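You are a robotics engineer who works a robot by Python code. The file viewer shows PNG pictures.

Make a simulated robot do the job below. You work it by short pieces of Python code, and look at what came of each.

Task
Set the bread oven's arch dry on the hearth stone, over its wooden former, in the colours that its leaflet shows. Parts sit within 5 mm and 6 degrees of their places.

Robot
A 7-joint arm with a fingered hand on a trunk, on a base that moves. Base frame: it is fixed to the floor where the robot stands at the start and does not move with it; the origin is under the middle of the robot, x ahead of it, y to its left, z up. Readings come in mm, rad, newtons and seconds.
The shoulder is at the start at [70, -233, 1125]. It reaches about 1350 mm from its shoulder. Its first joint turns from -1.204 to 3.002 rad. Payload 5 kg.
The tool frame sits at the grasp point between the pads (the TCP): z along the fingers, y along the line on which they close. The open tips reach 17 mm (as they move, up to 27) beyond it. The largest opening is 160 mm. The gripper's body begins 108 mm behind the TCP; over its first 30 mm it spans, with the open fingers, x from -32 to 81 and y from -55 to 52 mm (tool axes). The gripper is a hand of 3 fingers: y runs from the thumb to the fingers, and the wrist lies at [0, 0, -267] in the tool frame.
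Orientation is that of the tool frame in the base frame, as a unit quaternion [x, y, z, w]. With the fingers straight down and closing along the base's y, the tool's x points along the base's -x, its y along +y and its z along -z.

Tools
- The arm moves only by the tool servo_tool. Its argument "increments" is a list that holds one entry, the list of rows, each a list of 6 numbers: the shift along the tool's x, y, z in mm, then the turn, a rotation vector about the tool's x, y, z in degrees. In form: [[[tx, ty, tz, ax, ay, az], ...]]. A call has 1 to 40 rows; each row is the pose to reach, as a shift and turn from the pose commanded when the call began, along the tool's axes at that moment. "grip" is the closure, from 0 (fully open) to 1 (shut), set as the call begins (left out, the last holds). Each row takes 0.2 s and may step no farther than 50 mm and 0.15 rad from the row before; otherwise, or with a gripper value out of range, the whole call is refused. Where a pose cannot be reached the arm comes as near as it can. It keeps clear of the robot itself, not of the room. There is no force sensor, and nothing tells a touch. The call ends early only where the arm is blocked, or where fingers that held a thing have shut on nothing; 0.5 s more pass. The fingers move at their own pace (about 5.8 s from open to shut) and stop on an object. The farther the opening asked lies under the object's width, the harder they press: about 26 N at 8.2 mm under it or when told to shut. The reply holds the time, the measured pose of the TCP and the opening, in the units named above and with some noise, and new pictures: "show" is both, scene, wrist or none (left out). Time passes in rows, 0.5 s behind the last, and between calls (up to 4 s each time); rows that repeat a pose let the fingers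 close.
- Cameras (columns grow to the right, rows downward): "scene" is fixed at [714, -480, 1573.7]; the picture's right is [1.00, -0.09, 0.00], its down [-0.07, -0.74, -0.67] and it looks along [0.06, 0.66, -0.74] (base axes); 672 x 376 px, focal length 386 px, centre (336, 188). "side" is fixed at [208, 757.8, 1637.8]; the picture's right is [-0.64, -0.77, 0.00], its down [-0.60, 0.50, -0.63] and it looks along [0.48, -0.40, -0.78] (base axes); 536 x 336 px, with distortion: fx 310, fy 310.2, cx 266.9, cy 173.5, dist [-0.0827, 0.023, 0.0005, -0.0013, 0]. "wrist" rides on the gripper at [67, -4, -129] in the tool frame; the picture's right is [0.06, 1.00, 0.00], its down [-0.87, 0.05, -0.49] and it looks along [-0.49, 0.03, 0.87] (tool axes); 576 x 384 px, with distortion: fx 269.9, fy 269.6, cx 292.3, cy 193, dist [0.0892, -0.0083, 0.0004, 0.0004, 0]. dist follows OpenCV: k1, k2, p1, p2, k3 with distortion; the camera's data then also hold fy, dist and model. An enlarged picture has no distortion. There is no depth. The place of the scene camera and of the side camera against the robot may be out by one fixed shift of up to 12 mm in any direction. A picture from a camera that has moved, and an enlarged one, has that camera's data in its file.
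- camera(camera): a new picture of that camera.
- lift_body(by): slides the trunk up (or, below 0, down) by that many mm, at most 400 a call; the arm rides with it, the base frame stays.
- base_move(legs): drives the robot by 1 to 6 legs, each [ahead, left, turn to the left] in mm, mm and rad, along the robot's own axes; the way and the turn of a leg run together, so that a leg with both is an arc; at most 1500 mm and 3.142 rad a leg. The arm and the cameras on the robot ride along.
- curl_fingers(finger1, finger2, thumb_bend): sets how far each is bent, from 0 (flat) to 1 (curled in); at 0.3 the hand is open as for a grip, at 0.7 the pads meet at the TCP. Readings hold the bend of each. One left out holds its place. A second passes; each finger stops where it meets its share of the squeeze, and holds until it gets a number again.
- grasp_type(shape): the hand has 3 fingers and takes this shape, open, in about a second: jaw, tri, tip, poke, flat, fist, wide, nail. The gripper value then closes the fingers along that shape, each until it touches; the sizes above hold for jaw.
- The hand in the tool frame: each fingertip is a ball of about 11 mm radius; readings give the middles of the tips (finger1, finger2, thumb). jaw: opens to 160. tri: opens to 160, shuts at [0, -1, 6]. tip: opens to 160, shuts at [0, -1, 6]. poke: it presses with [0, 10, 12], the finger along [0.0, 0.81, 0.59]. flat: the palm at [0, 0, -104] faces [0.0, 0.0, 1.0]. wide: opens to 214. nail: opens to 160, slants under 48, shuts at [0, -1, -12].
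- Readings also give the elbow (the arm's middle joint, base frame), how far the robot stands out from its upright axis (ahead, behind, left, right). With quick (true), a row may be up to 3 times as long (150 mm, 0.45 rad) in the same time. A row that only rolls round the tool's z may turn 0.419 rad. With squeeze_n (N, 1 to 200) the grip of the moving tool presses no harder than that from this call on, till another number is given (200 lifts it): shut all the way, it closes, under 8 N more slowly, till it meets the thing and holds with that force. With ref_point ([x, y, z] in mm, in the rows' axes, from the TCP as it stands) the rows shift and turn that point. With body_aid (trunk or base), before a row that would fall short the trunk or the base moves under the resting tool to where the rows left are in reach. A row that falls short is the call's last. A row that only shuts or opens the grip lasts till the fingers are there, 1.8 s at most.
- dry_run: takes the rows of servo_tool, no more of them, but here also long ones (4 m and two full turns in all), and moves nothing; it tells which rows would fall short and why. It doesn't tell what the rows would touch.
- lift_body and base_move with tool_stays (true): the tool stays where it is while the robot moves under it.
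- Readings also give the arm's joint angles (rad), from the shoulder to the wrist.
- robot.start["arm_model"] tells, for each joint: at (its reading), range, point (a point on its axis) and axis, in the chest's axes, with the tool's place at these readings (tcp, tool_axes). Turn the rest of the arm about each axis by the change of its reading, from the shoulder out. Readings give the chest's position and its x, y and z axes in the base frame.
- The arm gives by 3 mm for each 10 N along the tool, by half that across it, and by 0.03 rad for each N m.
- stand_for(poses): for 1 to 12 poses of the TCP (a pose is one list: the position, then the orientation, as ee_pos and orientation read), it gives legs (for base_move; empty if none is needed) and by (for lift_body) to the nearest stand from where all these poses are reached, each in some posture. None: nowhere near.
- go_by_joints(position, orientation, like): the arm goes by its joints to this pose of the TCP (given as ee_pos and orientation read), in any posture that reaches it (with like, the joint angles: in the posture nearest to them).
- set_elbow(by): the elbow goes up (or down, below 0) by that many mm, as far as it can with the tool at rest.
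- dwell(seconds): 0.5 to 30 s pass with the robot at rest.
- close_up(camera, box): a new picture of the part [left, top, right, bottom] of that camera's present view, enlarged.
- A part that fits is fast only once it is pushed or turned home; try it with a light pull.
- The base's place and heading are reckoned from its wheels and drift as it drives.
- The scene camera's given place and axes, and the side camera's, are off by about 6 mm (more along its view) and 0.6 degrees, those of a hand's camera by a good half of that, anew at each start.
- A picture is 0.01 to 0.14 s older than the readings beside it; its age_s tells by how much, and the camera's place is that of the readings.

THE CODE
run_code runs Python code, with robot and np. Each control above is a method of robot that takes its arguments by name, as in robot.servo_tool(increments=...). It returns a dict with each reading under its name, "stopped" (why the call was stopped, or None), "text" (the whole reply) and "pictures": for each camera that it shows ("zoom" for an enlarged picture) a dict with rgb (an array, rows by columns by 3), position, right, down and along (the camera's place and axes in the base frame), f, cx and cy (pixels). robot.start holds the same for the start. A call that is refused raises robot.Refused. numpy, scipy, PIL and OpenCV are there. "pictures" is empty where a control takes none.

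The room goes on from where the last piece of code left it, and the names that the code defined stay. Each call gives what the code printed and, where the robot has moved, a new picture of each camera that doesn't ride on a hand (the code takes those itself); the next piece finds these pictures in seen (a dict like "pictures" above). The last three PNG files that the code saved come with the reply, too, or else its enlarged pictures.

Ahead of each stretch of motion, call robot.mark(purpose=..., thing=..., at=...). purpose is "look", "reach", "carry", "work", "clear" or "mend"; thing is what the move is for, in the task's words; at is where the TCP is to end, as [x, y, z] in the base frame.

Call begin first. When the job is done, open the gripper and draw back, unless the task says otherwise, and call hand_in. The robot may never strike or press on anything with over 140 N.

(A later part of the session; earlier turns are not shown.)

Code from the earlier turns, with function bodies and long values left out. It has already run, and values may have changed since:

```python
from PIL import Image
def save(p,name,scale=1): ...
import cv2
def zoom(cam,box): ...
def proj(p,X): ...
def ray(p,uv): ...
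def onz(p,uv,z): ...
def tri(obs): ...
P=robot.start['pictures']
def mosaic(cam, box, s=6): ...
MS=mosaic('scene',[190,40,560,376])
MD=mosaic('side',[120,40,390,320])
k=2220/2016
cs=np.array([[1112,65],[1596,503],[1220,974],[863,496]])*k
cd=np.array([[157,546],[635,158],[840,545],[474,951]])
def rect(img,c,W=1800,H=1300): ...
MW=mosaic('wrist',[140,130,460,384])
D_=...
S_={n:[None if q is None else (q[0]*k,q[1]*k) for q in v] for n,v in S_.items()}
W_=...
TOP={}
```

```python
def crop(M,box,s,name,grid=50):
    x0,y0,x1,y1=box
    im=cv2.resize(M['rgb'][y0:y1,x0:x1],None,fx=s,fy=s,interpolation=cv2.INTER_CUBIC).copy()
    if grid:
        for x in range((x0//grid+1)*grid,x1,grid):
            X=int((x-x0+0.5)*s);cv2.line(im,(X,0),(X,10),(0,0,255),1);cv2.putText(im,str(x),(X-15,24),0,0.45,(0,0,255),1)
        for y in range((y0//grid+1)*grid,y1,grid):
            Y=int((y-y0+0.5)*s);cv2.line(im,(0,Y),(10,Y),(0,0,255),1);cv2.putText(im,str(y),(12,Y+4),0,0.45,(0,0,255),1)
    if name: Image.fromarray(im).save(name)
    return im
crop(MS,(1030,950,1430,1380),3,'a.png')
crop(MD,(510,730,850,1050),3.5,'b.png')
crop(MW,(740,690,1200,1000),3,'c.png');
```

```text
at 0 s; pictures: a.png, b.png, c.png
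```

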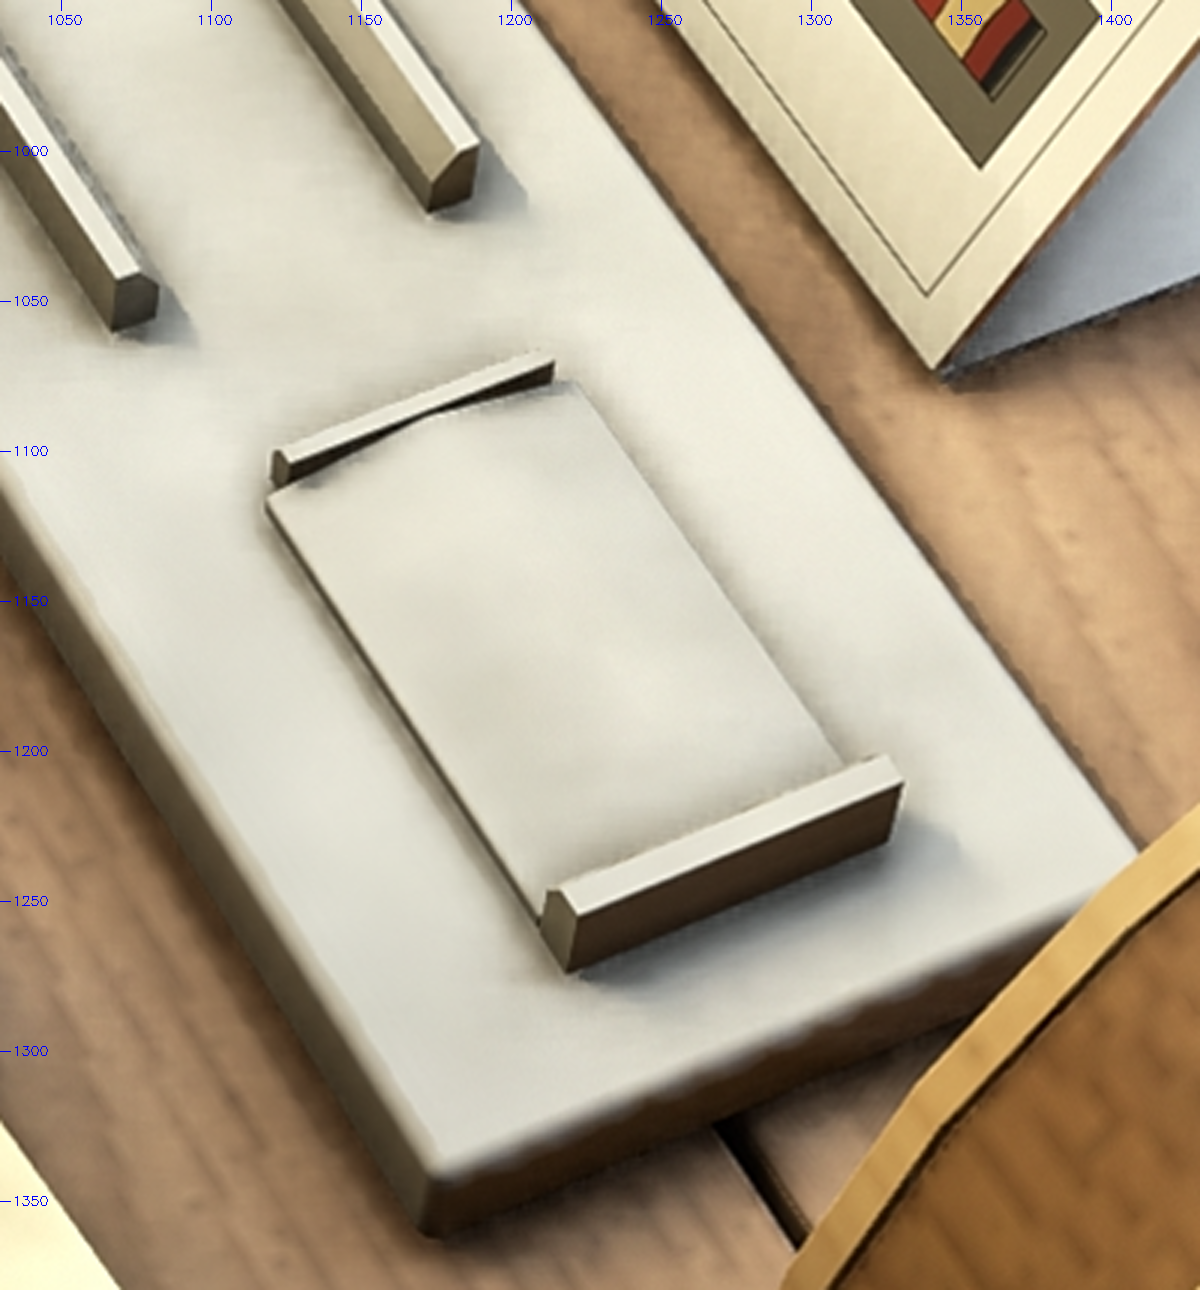

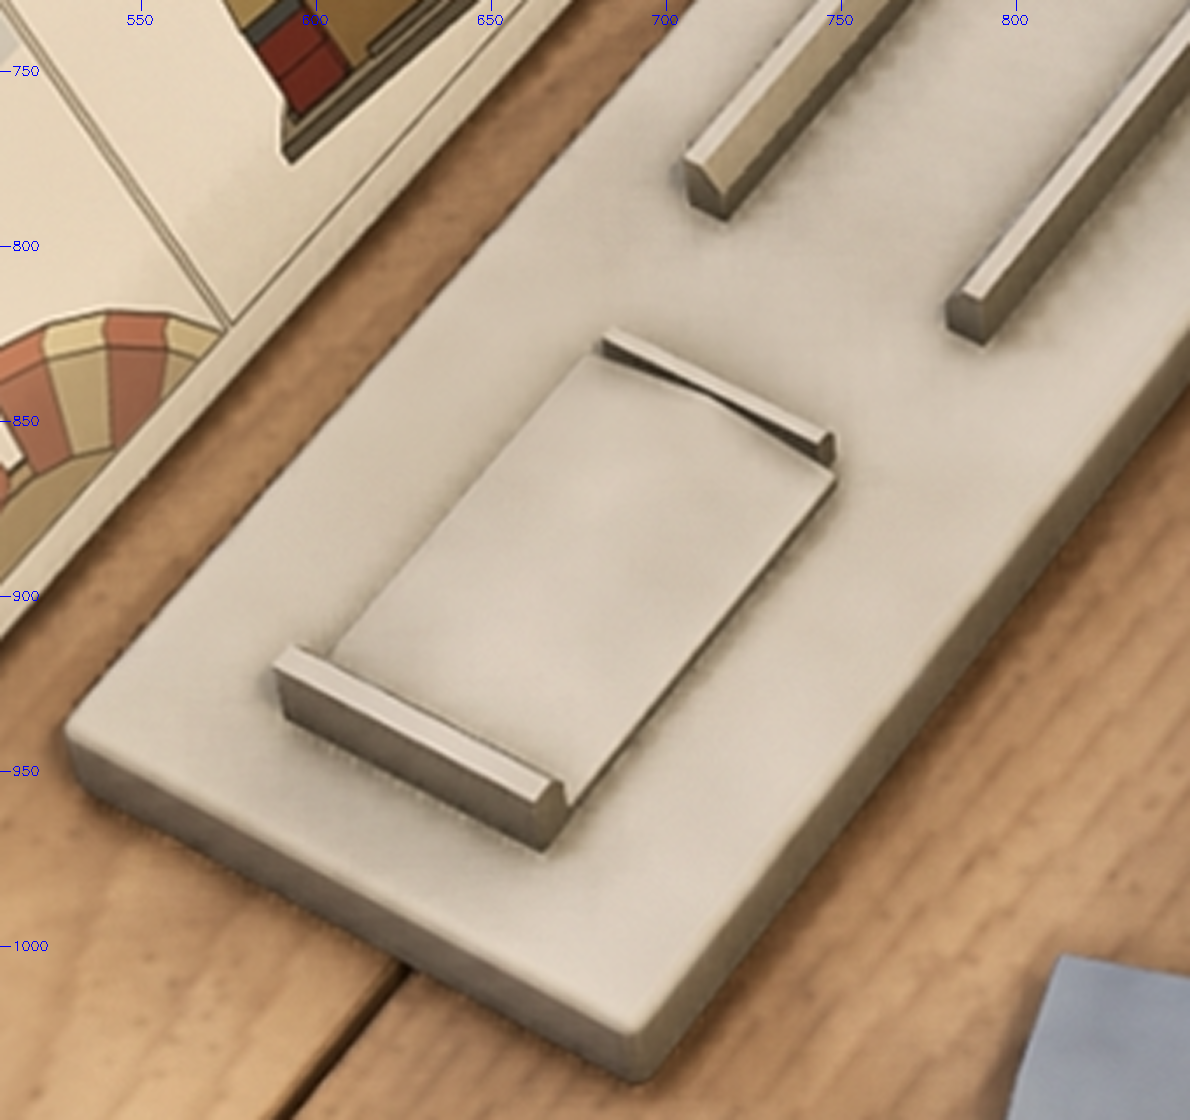

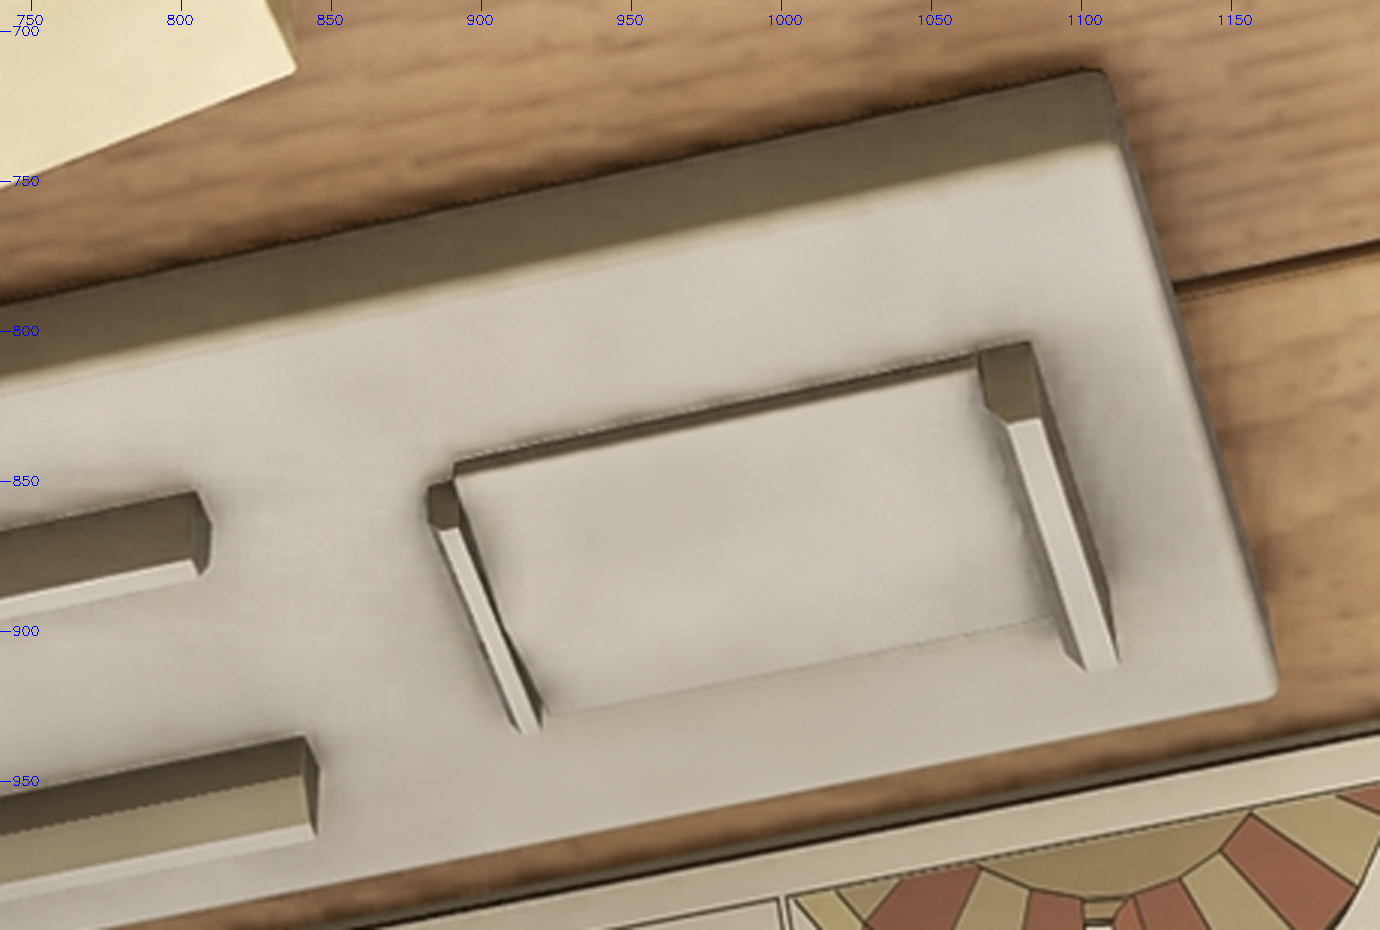

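```python
crop(MS,(710,550,1050,820),4,'a.png')
crop(MD,(840,450,1100,660),5,'b.png')
crop(MW,(170,900,500,1110),4,'c.png');
```

```text
at 0 s; pictures: a.png, b.png, c.png
```

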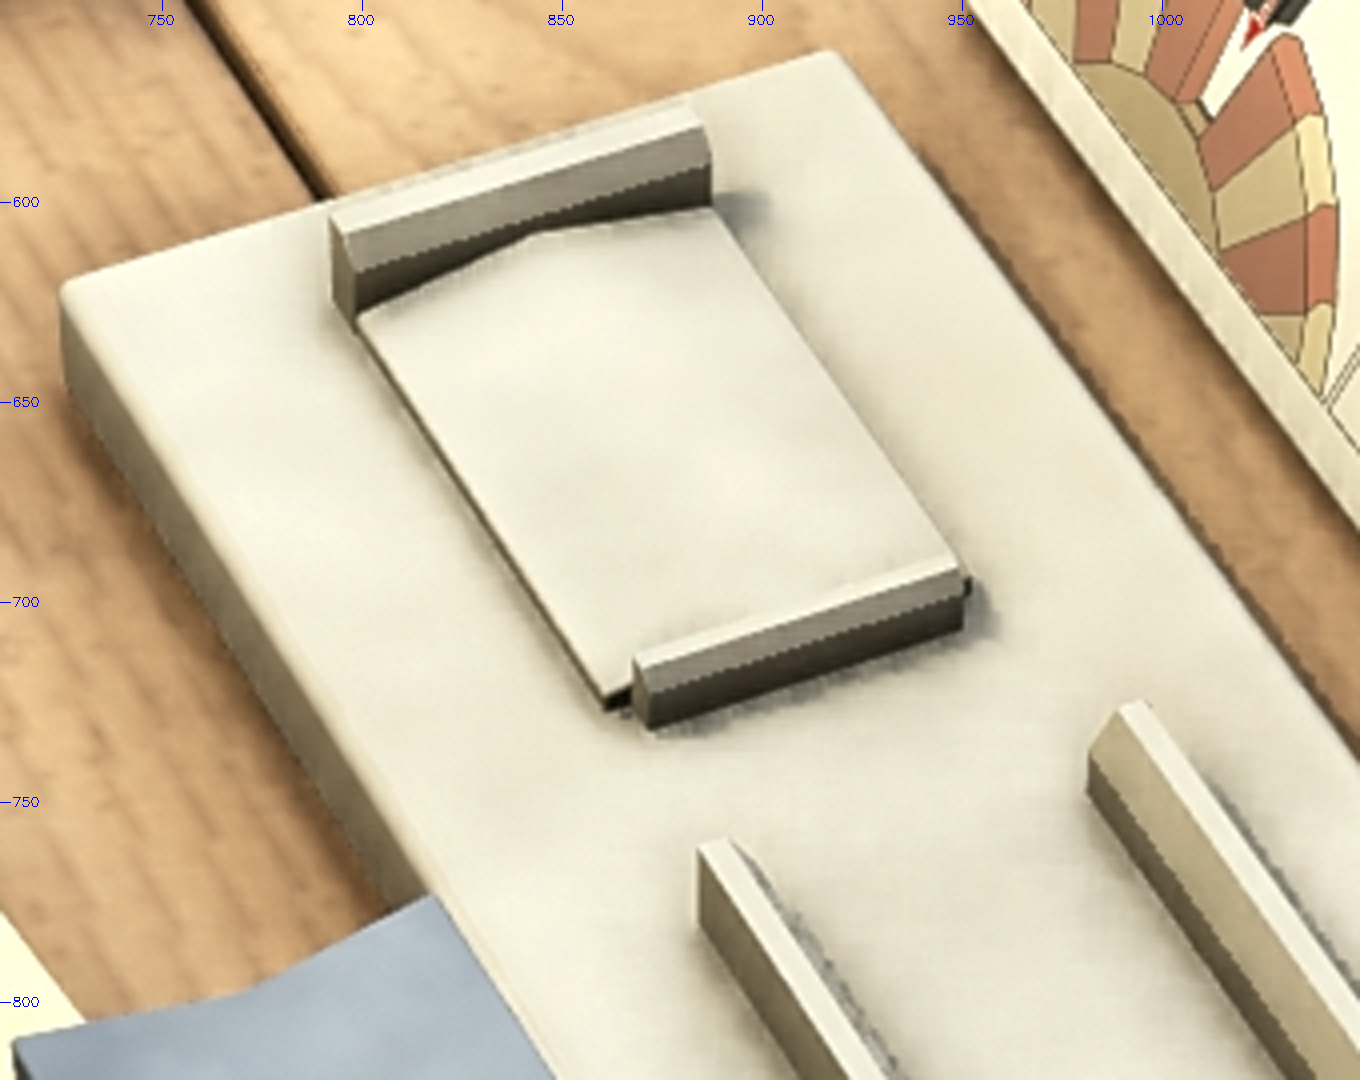

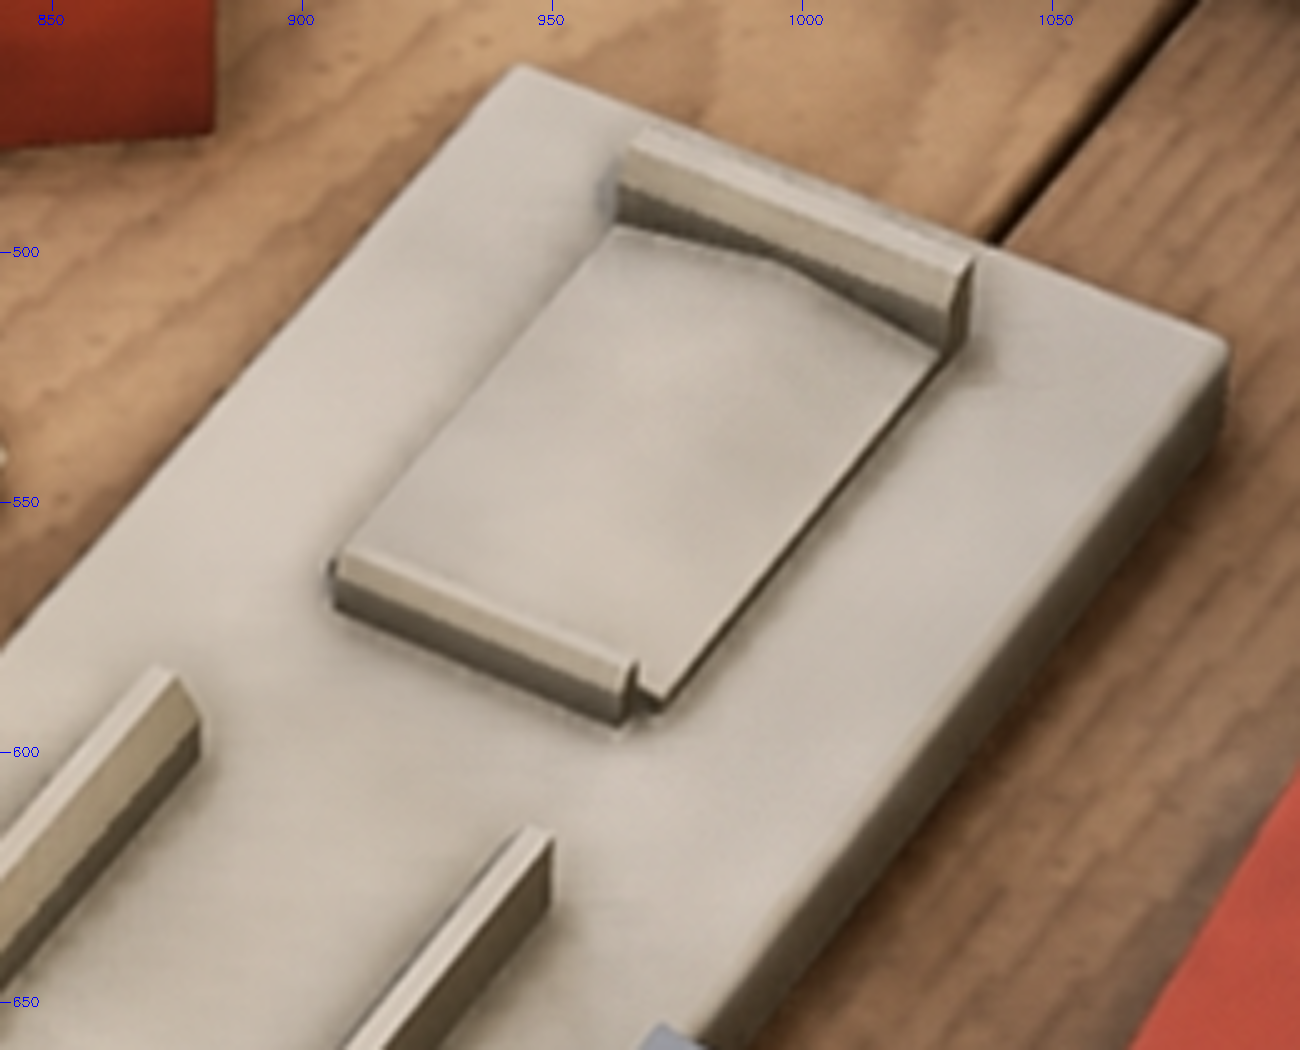

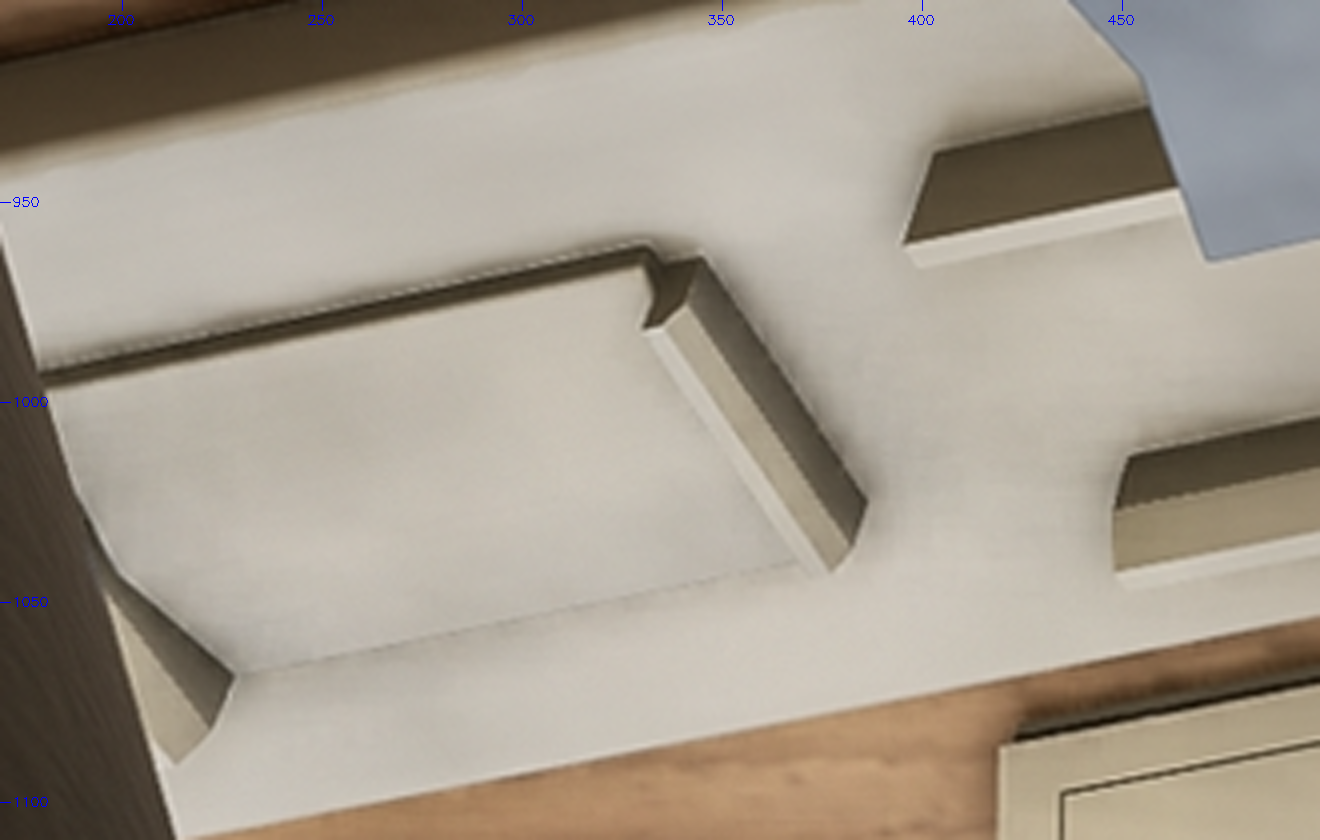

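```python
from scipy.spatial.transform import Rotation as Rot, Slerp
from scipy.optimize import least_squares
def Rz(d): return Rot.from_euler('z',d,degrees=True).as_matrix()
def Rx(d): return Rot.from_euler('x',d,degrees=True).as_matrix()
def Ry(d): return Rot.from_euler('y',d,degrees=True).as_matrix()
def T_(R=np.eye(3),p=(0,0,0)):
    T=np.eye(4);T[:3,:3]=R;T[:3,3]=p;return T
def ap(T,X): return np.asarray(X,float)@T[:3,:3].T+T[:3,3]
inv=np.linalg.inv
KIND={n:'V' for n in D_};KIND.update(J1='J',R4='J',J3='J',J4='J',I1='I',I2='I',K='K')
# brick local frame: x depth, y length (thick end +y), z up; origin at the middle of the bottom (edge level)
def verts(kind,g):
    D,L,r=g['D'],g['L'],g['r']
    V=[]
    if kind in 'JI':
        H=g['H'+kind]
        prof=[(-L/2,0,0,1),(L/2,0,0,1),(L/2,H,0,1),(-L/2,H,0,1)]
    elif kind=='V':
        th=np.radians(g['th']);R=g['R'];c,s=np.cos(th),np.sin(th)
        prof=[(-L/2,0,0,1),(L/2,0,0,1),(-L/2-R+(R+L)*c,(R+L)*s,-s,c),(-L/2-R+R*c,R*s,-s,c)]
    else:
        a,b,H=g['Ka']/2,g['Kb']/2,g['HK'];t=np.arctan2(b-a,H);c,s=np.cos(t),np.sin(t)
        prof=[(-a,0,c,s),(-b,H,c,s),(b,H,-c,s),(a,0,-c,s)]
    for x,o in((-D/2,0),(0,r),(D/2,0)):
        for y,z,ny,nz in prof: V.append((x,y+o*ny,z+o*nz))
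    return np.array(V)
g=dict(D=52.5,L=78,r=4.5,HJ=44,HI=24,th=13.85,R=125,Ka=32,Kb=57,HK=100,zt=707,
 hx=850,hy=310,hyaw=19.3,hh=20,ro=34,ri=27,rl=97,rh=13,oo=222,oh=16,si=136,so=214,sh=2.5,ii=132,io=136,iw=23,ih=9,
 fx=1000,fy=-90,fyaw=19.3+90,fR=132,fD=52,fH=115)
for n in D_:
    t=TOP[n]
    if n=='J4':
        t=np.array([onz(MD,q,751) for q in D_[n][:3]]);c=(t[0]+t[2])/2;e=t[0]-t[1]
    else:
        c=t.mean(0);e1=t[1]-t[0]+t[2]-t[3];e2=t[2]-t[1]+t[3]-t[0];e=e1 if np.linalg.norm(e1)>np.linalg.norm(e2) else e2
    if KIND[n]=='V': e=e*np.sign(e[2])
    else: e=e*np.sign(e[1])
    g[n+'x'],g[n+'y'],g[n+'a']=c[0],c[1],np.degrees(np.arctan2(e[1],e[0]))-90
    if KIND[n]=='V': g[n+'x']+=4*e[0]/np.linalg.norm(e);g[n+'y']+=4*e[1]/np.linalg.norm(e)
def Tb(n,g): return T_(Rz(g[n+'a']),(g[n+'x'],g[n+'y'],g['zt']))
def Th(g): return T_(Rz(g['hyaw']),(g['hx'],g['hy'],g['zt']+g['hh']))
def Tf(g): return T_(Rz(g['fyaw']),(g['fx'],g['fy'],g['zt']))
for c in 'SDW':
    for i in range(6): g[f'c{c}{i}']=0.
def camfix(M,c,g):
    d=np.array([g[f'c{c}{i}'] for i in range(6)])
    R=np.array([M['right'],M['down'],M['along']]).T
    U,_,Vt=np.linalg.svd(R);R=U@Vt
    R2=R@Rot.from_rotvec(np.radians(d[3:])).as_matrix()
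    o=dict(M);o['position']=M['position']+R@d[:3];o['right'],o['down'],o['along']=R2.T
    return o
HP=[('-ro,rl,rh',dict(S=(883.5,761.5),D=(789.2,815.2),W=(803.2,875.5))),('-ro,rl,0',dict(S=(883.75,778.75),D=(790.6,828.4),W=(804.5,852.8))),
('-ri,rl,0',dict(D=(780.4,823.2),W=(809.8,863.2))),('-ro,-rl,rh',dict(S=(1067.5,1042.5),D=(950.3,616.7),W=(395.25,961))),('-ro,-rl,0',dict(S=(1066.8,1060.5),D=(949.7,630.1),W=(403,937.25))),('-ri,-rl,0',dict(S=(1081.8,1055.5))),
('ri,rl,0',dict(S=(981.5,747),D=(716.4,792.6),W=(840.8,934.5))),('ro,rl,rh',dict(S=(995.25,724.25),D=(704.9,774.6),W=(845.5,968.2))),('ro,rl,0',dict(D=(706.6,787.8))),
('ri,-rl,0',dict(S=(1172.2,1020.5),D=(879.9,600.1),W=(451.75,1013.5))),('ro,-rl,0',dict(S=(1186.2,1015.8))),('ro,-rl,rh',dict(S=(1189.2,997.8),D=(870.9,582.3))),
('-D/2,oo,oh',dict(S=(792,603.25),D=(662.6,958.9),W=(1085.8,828.5))),('-D/2,oo,0',dict(D=(664.9,972.9),W=(1082.8,803.2))),('D/2,oo,oh',dict(D=(587.8,919.8),W=(1112.5,910.8))),
('-D/2,-oo,oh',dict(S=(1222.2,1254.5),D=(1034.1,500.9))),('-D/2,-oo,0',dict(S=(1219.2,1273.8))),('D/2,-oo,oh',dict(S=(1330.8,1210.2))),('D/2,-oo,0',dict(S=(1325.8,1229.5))),
('-D/2,si,sh',dict(S=(860.75,723.25),D=(748.1,865.5),W=(891.2,848.2))),('-D/2,-si,sh',dict(S=(1118.5,1114.8),D=(971.7,589.1),W=(329.75,965.5))),
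('-D/2,so,sh',dict(S=(799,628.5),D=(672.4,959.8),W=(1065.2,811.5))),('-D/2,-so,sh',dict(S=(1209.8,1255.8),D=(1027.9,520.3))),
('0,so,sh+r',dict(S=(843.25,608.25))),('0,-so,sh+r',dict(D=(995.1,501.9))),
('-iw,ii,0',dict(S=(872,732.25),W=(882.2,851.5))),('iw,ii,0',dict(S=(950.25,706.5))),('-iw,-ii,0',dict(D=(963.5,594.9),W=(344.75,963.75))),('iw,-ii,0',dict(D=(906.5,570.9),W=(386.5,1025.25))),
('-iw,io,ih',dict(S=(867.75,713.75),D=(743.2,856.4),W=(892.2,865.5))),('-iw,-io,ih',dict(S=(1125.5,1103.5),D=(966.9,581.3),W=(330,981.75)))]
HP=[(compile(e,'e','eval'),o) for e,o in HP]
FP=[('fD/2,-fR,0',dict(D=(863,358))),('fD/2,fR,0',dict(D=(1166,470),S=(1134*k,1428*k))),('-fD/2,fR,0',dict(D=(1188,441),S=(1189*k,1518*k))),('-fD/2,-fR,0',dict(S=(1683*k,1282*k)))]
FP=[(compile(e,'e','eval'),o) for e,o in FP]
MM=dict(S=MS,D=MD,W=MW)
def assoc(g):
    A=[]
    for c,T in(('S',S_),('D',D_),('W',W_)):
        C=camfix(MM[c],c,g)
        for n,v in T.items():
            uv=proj(C,ap(Tb(n,g),verts(KIND[n],g)));idx=[0,1,2,3,8,9,10,11]
            for q in v:
                if q is None: continue
                d=np.linalg.norm(uv[idx]-q,axis=1);A.append((c,n,idx[d.argmin()],np.array(q)))
    return A
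def pt_res(g,A,C):
    V={n:ap(Tb(n,g),verts(KIND[n],g)) for n in D_}
    r=[proj(C[c],V[n][i])-q for c,n,i,q in A]
    for PP,T in((HP,Th(g)),(FP,Tf(g))):
        for e,o in PP:
            X=ap(T,eval(e,{},g))
            for c,q in o.items(): r.append(proj(C[c],X)-q)
    return np.concatenate(r)
def prior(g):
    return np.array([g[f'c{c}{i}']/((9 if i<3 else .6) if c!='W' else (3 if i<3 else .35)) for c in 'SDW' for i in range(6)])
keys=[q for q in g if q!='fH']
for it in range(3):
    A=assoc(g)
    def fun(x):
        h=dict(g);h.update(zip(keys,x));C={c:camfix(MM[c],c,h) for c in 'SDW'}
        return np.r_[pt_res(h,A,C),prior(h)]
    s=least_squares(fun,[g[q] for q in keys],loss='soft_l1',f_scale=2,max_nfev=25);g.update(zip(keys,s.x));print(s.cost,np.median(abs(s.fun)),abs(s.fun).max())
print({q:round(float(v),2) for q,v in g.items()})
```

```text
1262.7864604172846 0.624881580503768 47.91356218766384
615.1395585229878 0.5805615283119323 14.887653960294983
615.1395585101574 0.5805636279799842 14.887655218682085
{'D': 52.11, 'L': 78.47, 'r': 5.08, 'HJ': 45.55, 'HI': 22.2, 'th': 13.42, 'R': 139.05, 'Ka': 21.69, 'Kb': 57.62, 'HK': 101.66, 'zt': 708.3, 'hx': 849.53, 'hy': 274.61, 'hyaw': 20.12, 'hh': 19.06, 'ro': 31.19, 'ri': 23.76, 'rl': 98.54, 'rh': 13.15, 'oo': 225.51, 'oh': 15.04, 'si': 137.42, 'so': 217.44, 'sh': 2.98, 'ii': 132.28, 'io': 136.84, 'iw': 22.53, 'ih': 9.34, 'fx': 1024.32, 'fy': -45.92, 'fyaw': 110.15, 'fR': 130.77, 'fD': 44.0, 'fH': 115.0, 'C1x': 459.69, 'C1y': 594.56, 'C1a': 19.9, 'R1x': 499.52, 'R1y': 486.24, 'R1a': -159.81, 'R2x': 535.71, 'R2y': 387.3, 'R2a': 19.84, 'R3x': 573.75, 'R3y': 283.75, 'R3a': 19.98, 'J1x': 643.29, 'J1y': 126.83, 'J1a': 70.4, 'C2x': 689.19, 'C2y': -32.16, 'C2a': -159.84, 'R4x': 743.9, 'R4y': -138.14, 'R4a': 33.82, 'C3x':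 566.07, 'C3y': 633.18, 'C3a': 19.87, 'C4x': 604.02, 'C4y': 529.61, 'C4a': 19.81, 'I1x': 629.7, 'I1y': 420.24, 'I1a': -51.21, 'C5x': 681.96, 'C5y': 318.1, 'C5a': -160.5, 'Kx': 736.04, 'Ky': 245.43, 'J2x': 757.99, 'J2y': 110.43, 'J2a': -159.82, 'C6x': 795.97, 'C6y': 6.77, 'C6a': -159.91, 'R6x': 833.76, 'R6y': -97.17, 'R6a': -159.47, 'I2x': 649.69, 'I2y': 707.63, 'I2a': -56.27, 'R5x': 687.62, 'R5y': 616.76, 'R5a': 19.66, 'J3x': 883.02, 'J3y': 644.63, 'J3a': -52.99, 'J4x': 1063.6, 'J4y': 113.61, 'J4a': -33.67, 'cS0': 2.88, 'cS1': -7.25, 'cS2': 19.08, 'cS3': -0.06, 'cS4': -0.51, 'cS5': -0.26, 'cD0': 6.8, 'cD1': 9.57, 'cD2': 8.34, 'cD3': 0.06, 'cD4': -0.58, 'cD5': -0.52, 'cW0': -1.1, 'cW1': 0.98, 'cW2': -1.61, 'cW3': -0.49, 'cW4': 0.18, 'cW5': -0.43}
at 0 s; pictures: none, as the robot has not moved
```

```python
from scipy.ndimage import map_coordinates, gaussian_filter1d
def verts(kind,g):
    D,L,r=g['D'],g['L'],g['r']
    V=[]
    if kind=='F':
        a=np.radians(np.linspace(0,180,27));R=g['fR2']
        prof=[(g['fR'],0)]+[(R*np.cos(t),g['fH']+R*np.sin(t)) for t in a]+[(-g['fR'],0)]
        return np.array([(x,y,z) for x in(-g['fD']/2,g['fD']/2) for y,z in prof])
    if kind=='H':
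        return np.array([eval(e,{},g) for e in HV])
    if kind in 'JI':
        H=g['H'+kind];L=g['L'+kind]
        prof=[(-L/2,0,0,1),(L/2,0,0,1),(L/2,H,0,1),(-L/2,H,0,1)]
    elif kind=='V':
        th=np.radians(g['th']);R=g['R'];c,s=np.cos(th),np.sin(th)
        prof=[(-L/2,0,0,1),(L/2,0,0,1),(-L/2-R+(R+L)*c,(R+L)*s,-s,c),(-L/2-R+R*c,R*s,-s,c)]
    else:
        a,b,H=g['Kw0']/2,g['Kw1']/2,g['HK'];t=np.arctan2(b-a,H);c,s=np.cos(t),np.sin(t)
        prof=[(-a,0,c,s),(a,0,-c,s),(b,H,-c,s),(-b,H,c,s)]
    for x,o in((-D/2,0),(0,r),(D/2,0)):
        for y,z,ny,nz in prof: V.append((x,y+o*ny,z+o*nz))
    return np.array(V)
hv=[]
for sx in '+-':
    hv+=[f'{sx}ro,-rl,rh',f'{sx}ro,rl,rh'] if sx=='-' else []
    hv+=[f'-D/2,{sx}oo,oh',f'D/2,{sx}oo,oh']
HV=[compile(e,'e','eval') for e in hv]
BE=[(0,1,.4),(1,2,1),(2,3,1),(3,0,1),(8,9,.4),(9,10,1),(10,11,1),(11,8,1),(2,6,1),(6,10,1),(3,7,1),(7,11,1)]
BF=[(0,1,2,3),(8,9,10,11)]+[(o+i,o+(i+1)%4,o+4+(i+1)%4,o+4+i) for o in(0,4) for i in range(4)]
NF=29
FE=[(o+i,o+(i+1)%NF,1 if i<NF-1 else .4) for o in(0,NF) for i in range(NF)]
FF=[tuple(range(NF)),tuple(range(NF,2*NF))]+[(i,(i+1)%NF,NF+(i+1)%NF,NF+i) for i in range(NF)]
def tris(F): return np.array([(f[0],f[i],f[i+1]) for f in F for i in range(1,len(f)-1)])
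BT,FT=tris(BF),tris(FF)
KIND['F']='F'
def E_(n): return FE if n=='F' else BE
def occluded(o,X,TR,eps=0.7):
    d=X-o;L=np.linalg.norm(d,axis=1);d=d/L[:,None]
    e1=TR[:,1]-TR[:,0];e2=TR[:,2]-TR[:,0];s=o-TR[:,0];q=np.cross(s,e1)
    a=d@np.cross(e2,e1).T;a=np.where(abs(a)<1e-9,1e-9,a)
    u=d@np.cross(e2,s).T/a;v=d@q.T/a;t=(e2*q).sum(1)[None]/a
    return ((u>=0)&(v>=0)&(u+v<=1)&(t>0)&(t<L[:,None]-eps)).any(1)
def alltris(TT,g):
    TR=[ap(T,verts(KIND[n],g))[FT if n=='F' else BT] for n,T in TT.items()]
    TR.append(LEAF[[[0,1,2],[0,2,3]]])
    return np.concatenate(TR)
def edge_obs(C,TT,g,names,wmm=2.5,step=9,thr=2.5,mask=None):
    TR=alltris(TT,g);img=C['rgb'];out=[];H,W=img.shape[:2]
    for n in names:
        V=ap(TT[n],verts(KIND[n],g));S=[]
        for i,j,w in E_(n):
            m=max(1,int(np.linalg.norm(V[i]-V[j])/step))
            S+=[(i,j,(q+.5)/m,w) for q in range(m)]
        S=np.array(S);I=S[:,0].astype(int);J=S[:,1].astype(int);t=S[:,2:3]
        X=V[I]*(1-t)+V[J]*t
        dep=(X-C['position'])@C['along']
        ok=(dep>30)&~occluded(C['position'],X,TR)
        uv=proj(C,X);tg=proj(C,X+(V[J]-V[I])*.01)-uv;tg/=np.linalg.norm(tg,axis=1)[:,None]+1e-9;nr=np.c_[-tg[:,1],tg[:,0]]
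        rows=[]
        for a in np.where(ok)[0]:
            ppm=C['f']/dep[a];w=max(3,wmm*ppm);s=np.arange(-w-2,w+2.01,.5);tt=np.linspace(-2.5,2.5,7)*ppm
            P=uv[a]+s[:,None,None]*nr[a]+tt[None,:,None]*tg[a]
            if P[...,0].min()<2 or P[...,1].min()<2 or P[...,0].max()>W-3 or P[...,1].max()>H-3: continue
            if mask is not None and mask[P[...,1].astype(int),P[...,0].astype(int)].any(): continue
            raw=cv2.remap(img,P[...,0].astype(np.float32),P[...,1].astype(np.float32),cv2.INTER_LINEAR).astype(float)
            if (raw.sum(2)==0).any(): continue
            pr=raw.mean(1)
            gr=np.linalg.norm(gaussian_filter1d(pr,2,axis=0,order=1,mode='nearest'),axis=1)*2
            pk=[b for b in range(3,len(s)-3) if gr[b]>=gr[b-1] and gr[b]>gr[b+1] and gr[b]>thr and gr[b]>.4*gr.max()]
            if not pk: continue
            b=max(pk,key=lambda b:gr[b]*np.exp(-(s[b]/w)**2))
            o=s[b]+.5*.5*(gr[b-1]-gr[b+1])/(gr[b-1]-2*gr[b]+gr[b+1])
            rows.append([I[a],J[a],t[a,0],S[a,3]*(1 if len(pk)==1 else .5),*(uv[a]+o*nr[a]),*nr[a],ppm])
        if rows: out.append((n,np.array(rows)))
    return out
def edge_res(C,VV,obs):
    r=[]
    for n,O in obs:
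        V=VV[n];t=O[:,2:3];X=V[O[:,0].astype(int)]*(1-t)+V[O[:,1].astype(int)]*t
        r.append(((proj(C,X)-O[:,4:6])*O[:,6:8]).sum(1)*O[:,3]/np.sqrt(1+(.2*O[:,8])**2))
    return np.concatenate(r) if r else np.zeros(0)
def overlay(C,TT,g,names=None,col=(0,255,0)):
    im=C['rgb'].copy();TR=alltris(TT,g)
    for n in names or TT:
        V=ap(TT[n],verts(KIND[n],g))
        X=np.concatenate([np.linspace(V[i],V[j],max(2,int(np.linalg.norm(V[i]-V[j])/2))) for i,j,w in E_(n)])
        X=X[((X-C['position'])@C['along']>30)]
        if len(X)==0: continue
        X=X[~occluded(C['position'],X,TR)]
        for u in proj(C,X):
            if abs(u).max()<1e4: cv2.circle(im,(int(round(u[0])),int(round(u[1]))),1,col,-1)
    return im
g.update(Ka=20,Kw0=33,Kw1=57.6,LJ=78.5,LI=78.5,fR2=137,fH=116);g.pop('Kb')
def cams(g): return {c:camfix(MM[c],c,g) for c in 'SDW'}
def T0s(g):
    TT={n:Tb(n,g) for n in D_};TT['F']=Tf(g);return TT
keys=list(g)
for it,w in enumerate((4,2.5,1.5)):
    C=cams(g);LEAF=np.array([tri([(C['S'],a),(C['D'],b)])[0] for a,b in zip(cs,cd)])
    TT=T0s(g);OB={c:edge_obs(C[c],TT,g,list(TT),w) for c in 'SDW'}
    def fun(x):
        h=dict(g);h.update(zip(keys,x));C=cams(h);VV={n:ap(T,verts(KIND[n],h)) for n,T in T0s(h).items()}
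        return np.concatenate([edge_res(C[c],VV,OB[c]) for c in 'SDW']+[pt_res(h,[],C),prior(h)])
    s=least_squares(fun,[g[q] for q in keys],loss='cauchy',f_scale=1.5,max_nfev=12,x_scale='jac');g.update(zip(keys,s.x));print(s.cost,len(s.fun),np.median(abs(s.fun)),abs(s.fun).max())
print({q:round(float(v),2) for q,v in g.items()})
C=cams(g);Image.fromarray(overlay(C['D'],T0s(g),g)).save('a.png')
```

```text
365.827941159901 2637 0.19152323800431742 9.546821546826868
285.752766938204 2849 0.18457948962950196 8.17607250269748
257.9023400515332 2847 0.1829265704151494 9.281515343448064
{'D': 53.81, 'L': 80.48, 'r': 4.79, 'HJ': 47.54, 'HI': 23.47, 'th': 13.7, 'R': 141.74, 'Ka': 20.72, 'HK': 104.56, 'zt': 696.14, 'hx': 859.67, 'hy': 268.23, 'hyaw': 19.52, 'hh': 20.12, 'ro': 31.81, 'ri': 24.16, 'rl': 100.31, 'rh': 13.39, 'oo': 229.64, 'oh': 15.32, 'si': 139.91, 'so': 221.53, 'sh': 3.3, 'ii': 134.73, 'io': 139.32, 'iw': 23.02, 'ih': 9.5, 'fx': 1036.34, 'fy': -60.4, 'fyaw': 109.49, 'fR': 132.74, 'fD': 40.33, 'fH': 123.55, 'C1x': 465.82, 'C1y': 598.19, 'C1a': 19.56, 'R1x': 505.26, 'R1y': 486.85, 'R1a': -160.5, 'R2x': 540.91, 'R2y': 386.15, 'R2a': 19.6, 'R3x': 578.52, 'R3y': 280.2, 'R3a': 19.63, 'J1x': 647.79, 'J1y': 119.63, 'J1a': 69.82, 'C2x': 693.08, 'C2y': -43.03, 'C2a': -160.49, 'R4x': 747.19, 'R4y': -151.09, 'R4a': 32.91, 'C3x': 574.65, 'C3y': 636.73, 'C3a': 19.47, 'C4x': 612.15, 'C4y': 530.73, 'C4a': 19.49, 'I1x': 636.91, 'I1y': 418.76, 'I1a': -52.01, 'C5x': 689.16, 'C5y': 313.55, 'C5a': -160.41, 'Kx': 743.37, 'Ky': 239.68, 'J2x': 764.23, 'J2y': 101.6, 'J2a': -160.39, 'C6x': 801.79, 'C6y': -4.44, 'C6a': -160.51, 'R6x': 839.29, 'R6y': -110.49, 'R6a': -160.45, 'I2x': 660.24, 'I2y': 711.72, 'I2a': -56.71, 'R5x': 698.18, 'R5y': 618.73, 'R5a': 19.35, 'J3x': 897.53, 'J3y': 644.58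, 'J3a': -53.95, 'J4x': 1076.27, 'J4y': 101.98, 'J4a': -33.89, 'cS0': 2.02, 'cS1': 4.69, 'cS2': 3.66, 'cS3': -0.0, 'cS4': 0.02, 'cS5': 0.11, 'cD0': -1.69, 'cD1': 7.57, 'cD2': 0.92, 'cD3': 0.01, 'cD4': -0.22, 'cD5': -0.08, 'cW0': -0.31, 'cW1': 0.52, 'cW2': -0.99, 'cW3': -0.45, 'cW4': -0.04, 'cW5': 0.08, 'Kw0': 33.27, 'Kw1': 58.82, 'LJ': 79.87, 'LI': 79.86, 'fR2': 138.84}
at 0 s; pictures: a.png
```

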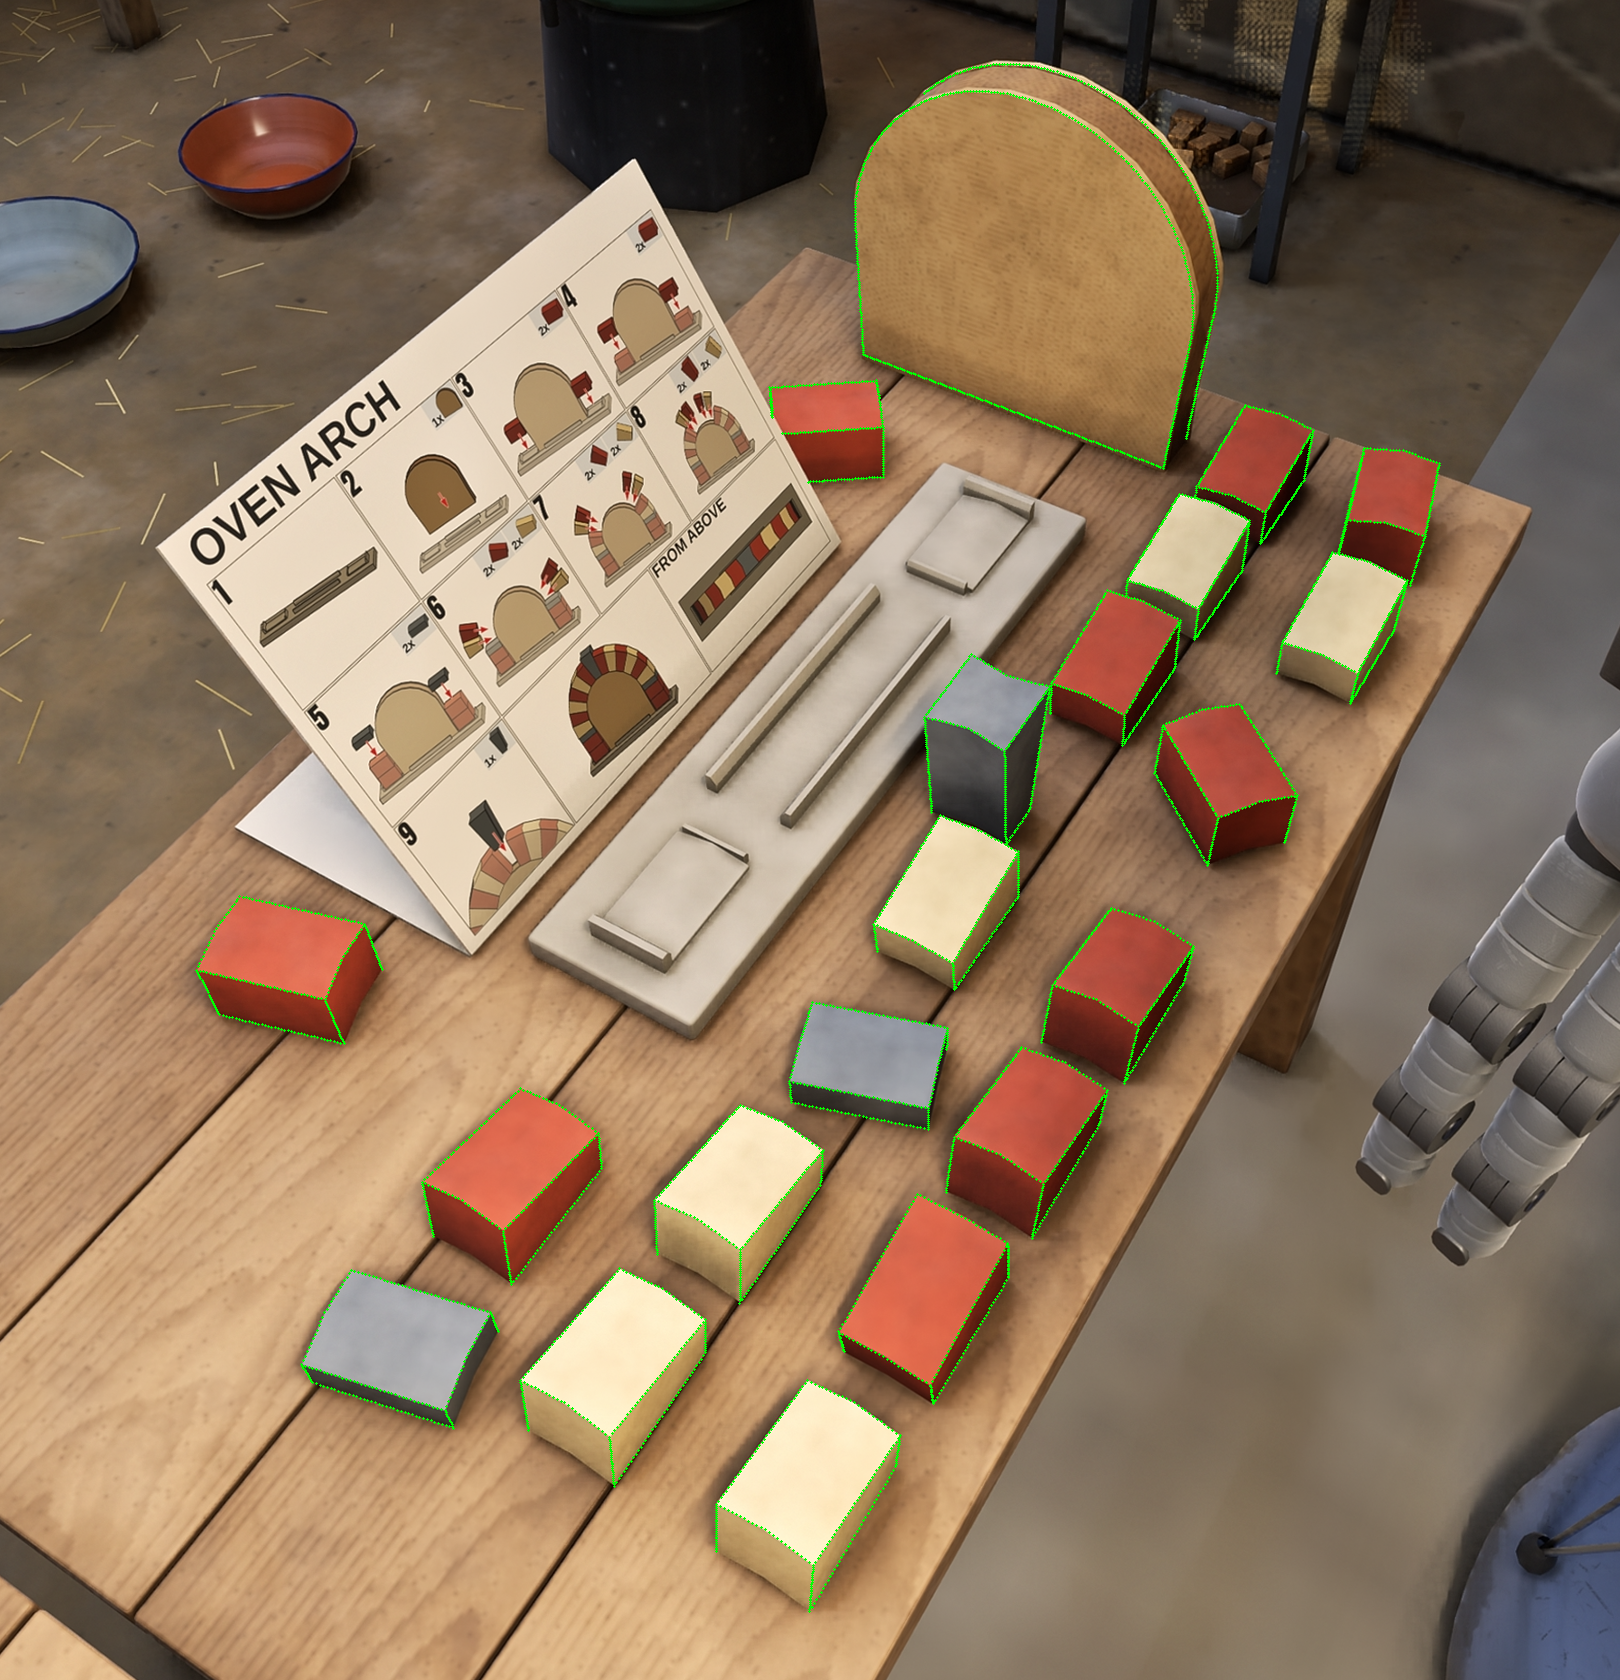

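```python
g['fD']=46;g['fx']+=3*np.cos(np.radians(-70.5));g['fy']+=3*np.sin(np.radians(-70.5))
fk=['fx','fy','fyaw','fR','fR2','fD','fH']
for w in (2,1.5):
    TT=T0s(g);OBf={c:edge_obs(C[c],TT,g,['F'],w) for c in 'SD'}
    def fun(x):
        h=dict(g);h.update(zip(fk,x));VV={'F':ap(Tf(h),verts('F',h))}
        return np.concatenate([edge_res(C[c],VV,OBf[c]) for c in 'SD']+[pt_res(h,[],C)])
    s=least_squares(fun,[g[q] for q in fk],loss='cauchy',f_scale=1.5);g.update(zip(fk,s.x));print(s.cost,dict(zip(fk,s.x.round(2))))
crop({'rgb':overlay(C['S'],T0s(g),g)},(1200,980,2050,1720),1.7,'a.png')
HS=mosaic('scene',[60,0,172,100]);HD=mosaic('side',[330,50,500,265])
def Tread(r): return T_(Rot.from_quat(r['orientation']).as_matrix(),r['ee_pos'])
r=robot.camera(camera='wrist');print(r.keys())
tips=ap(Tread(robot.start),robot.start['fingertips'])
for M,c,nm in((HS,'S','b.png'),(HD,'D','c.png')):
    Cc=camfix(M,c,g);im=M['rgb'].copy()
    for t in tips:
        u=proj(Cc,t);rr=11*Cc['f']/((t-Cc['position'])@Cc['along']);cv2.circle(im,(int(u[0]),int(u[1])),int(rr),(0,255,0),1)
    Image.fromarray(im).save(nm)
```

```text
82.15804984818367 {'fx': np.float64(1036.98), 'fy': np.float64(-62.81), 'fyaw': np.float64(109.54), 'fR': np.float64(132.4), 'fR2': np.float64(138.77), 'fD': np.float64(45.75), 'fH': np.float64(123.69)}
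81.0474718539906 {'fx': np.float64(1036.84), 'fy': np.float64(-62.62), 'fyaw': np.float64(109.7), 'fR': np.float64(132.32), 'fR2': np.float64(138.45), 'fD': np.float64(45.54), 'fH': np.float64(124.19)}
dict_keys(['stopped', 'text', 'taken', 'pictures'])
at 0 s; pictures: a.png, b.png, c.png
```

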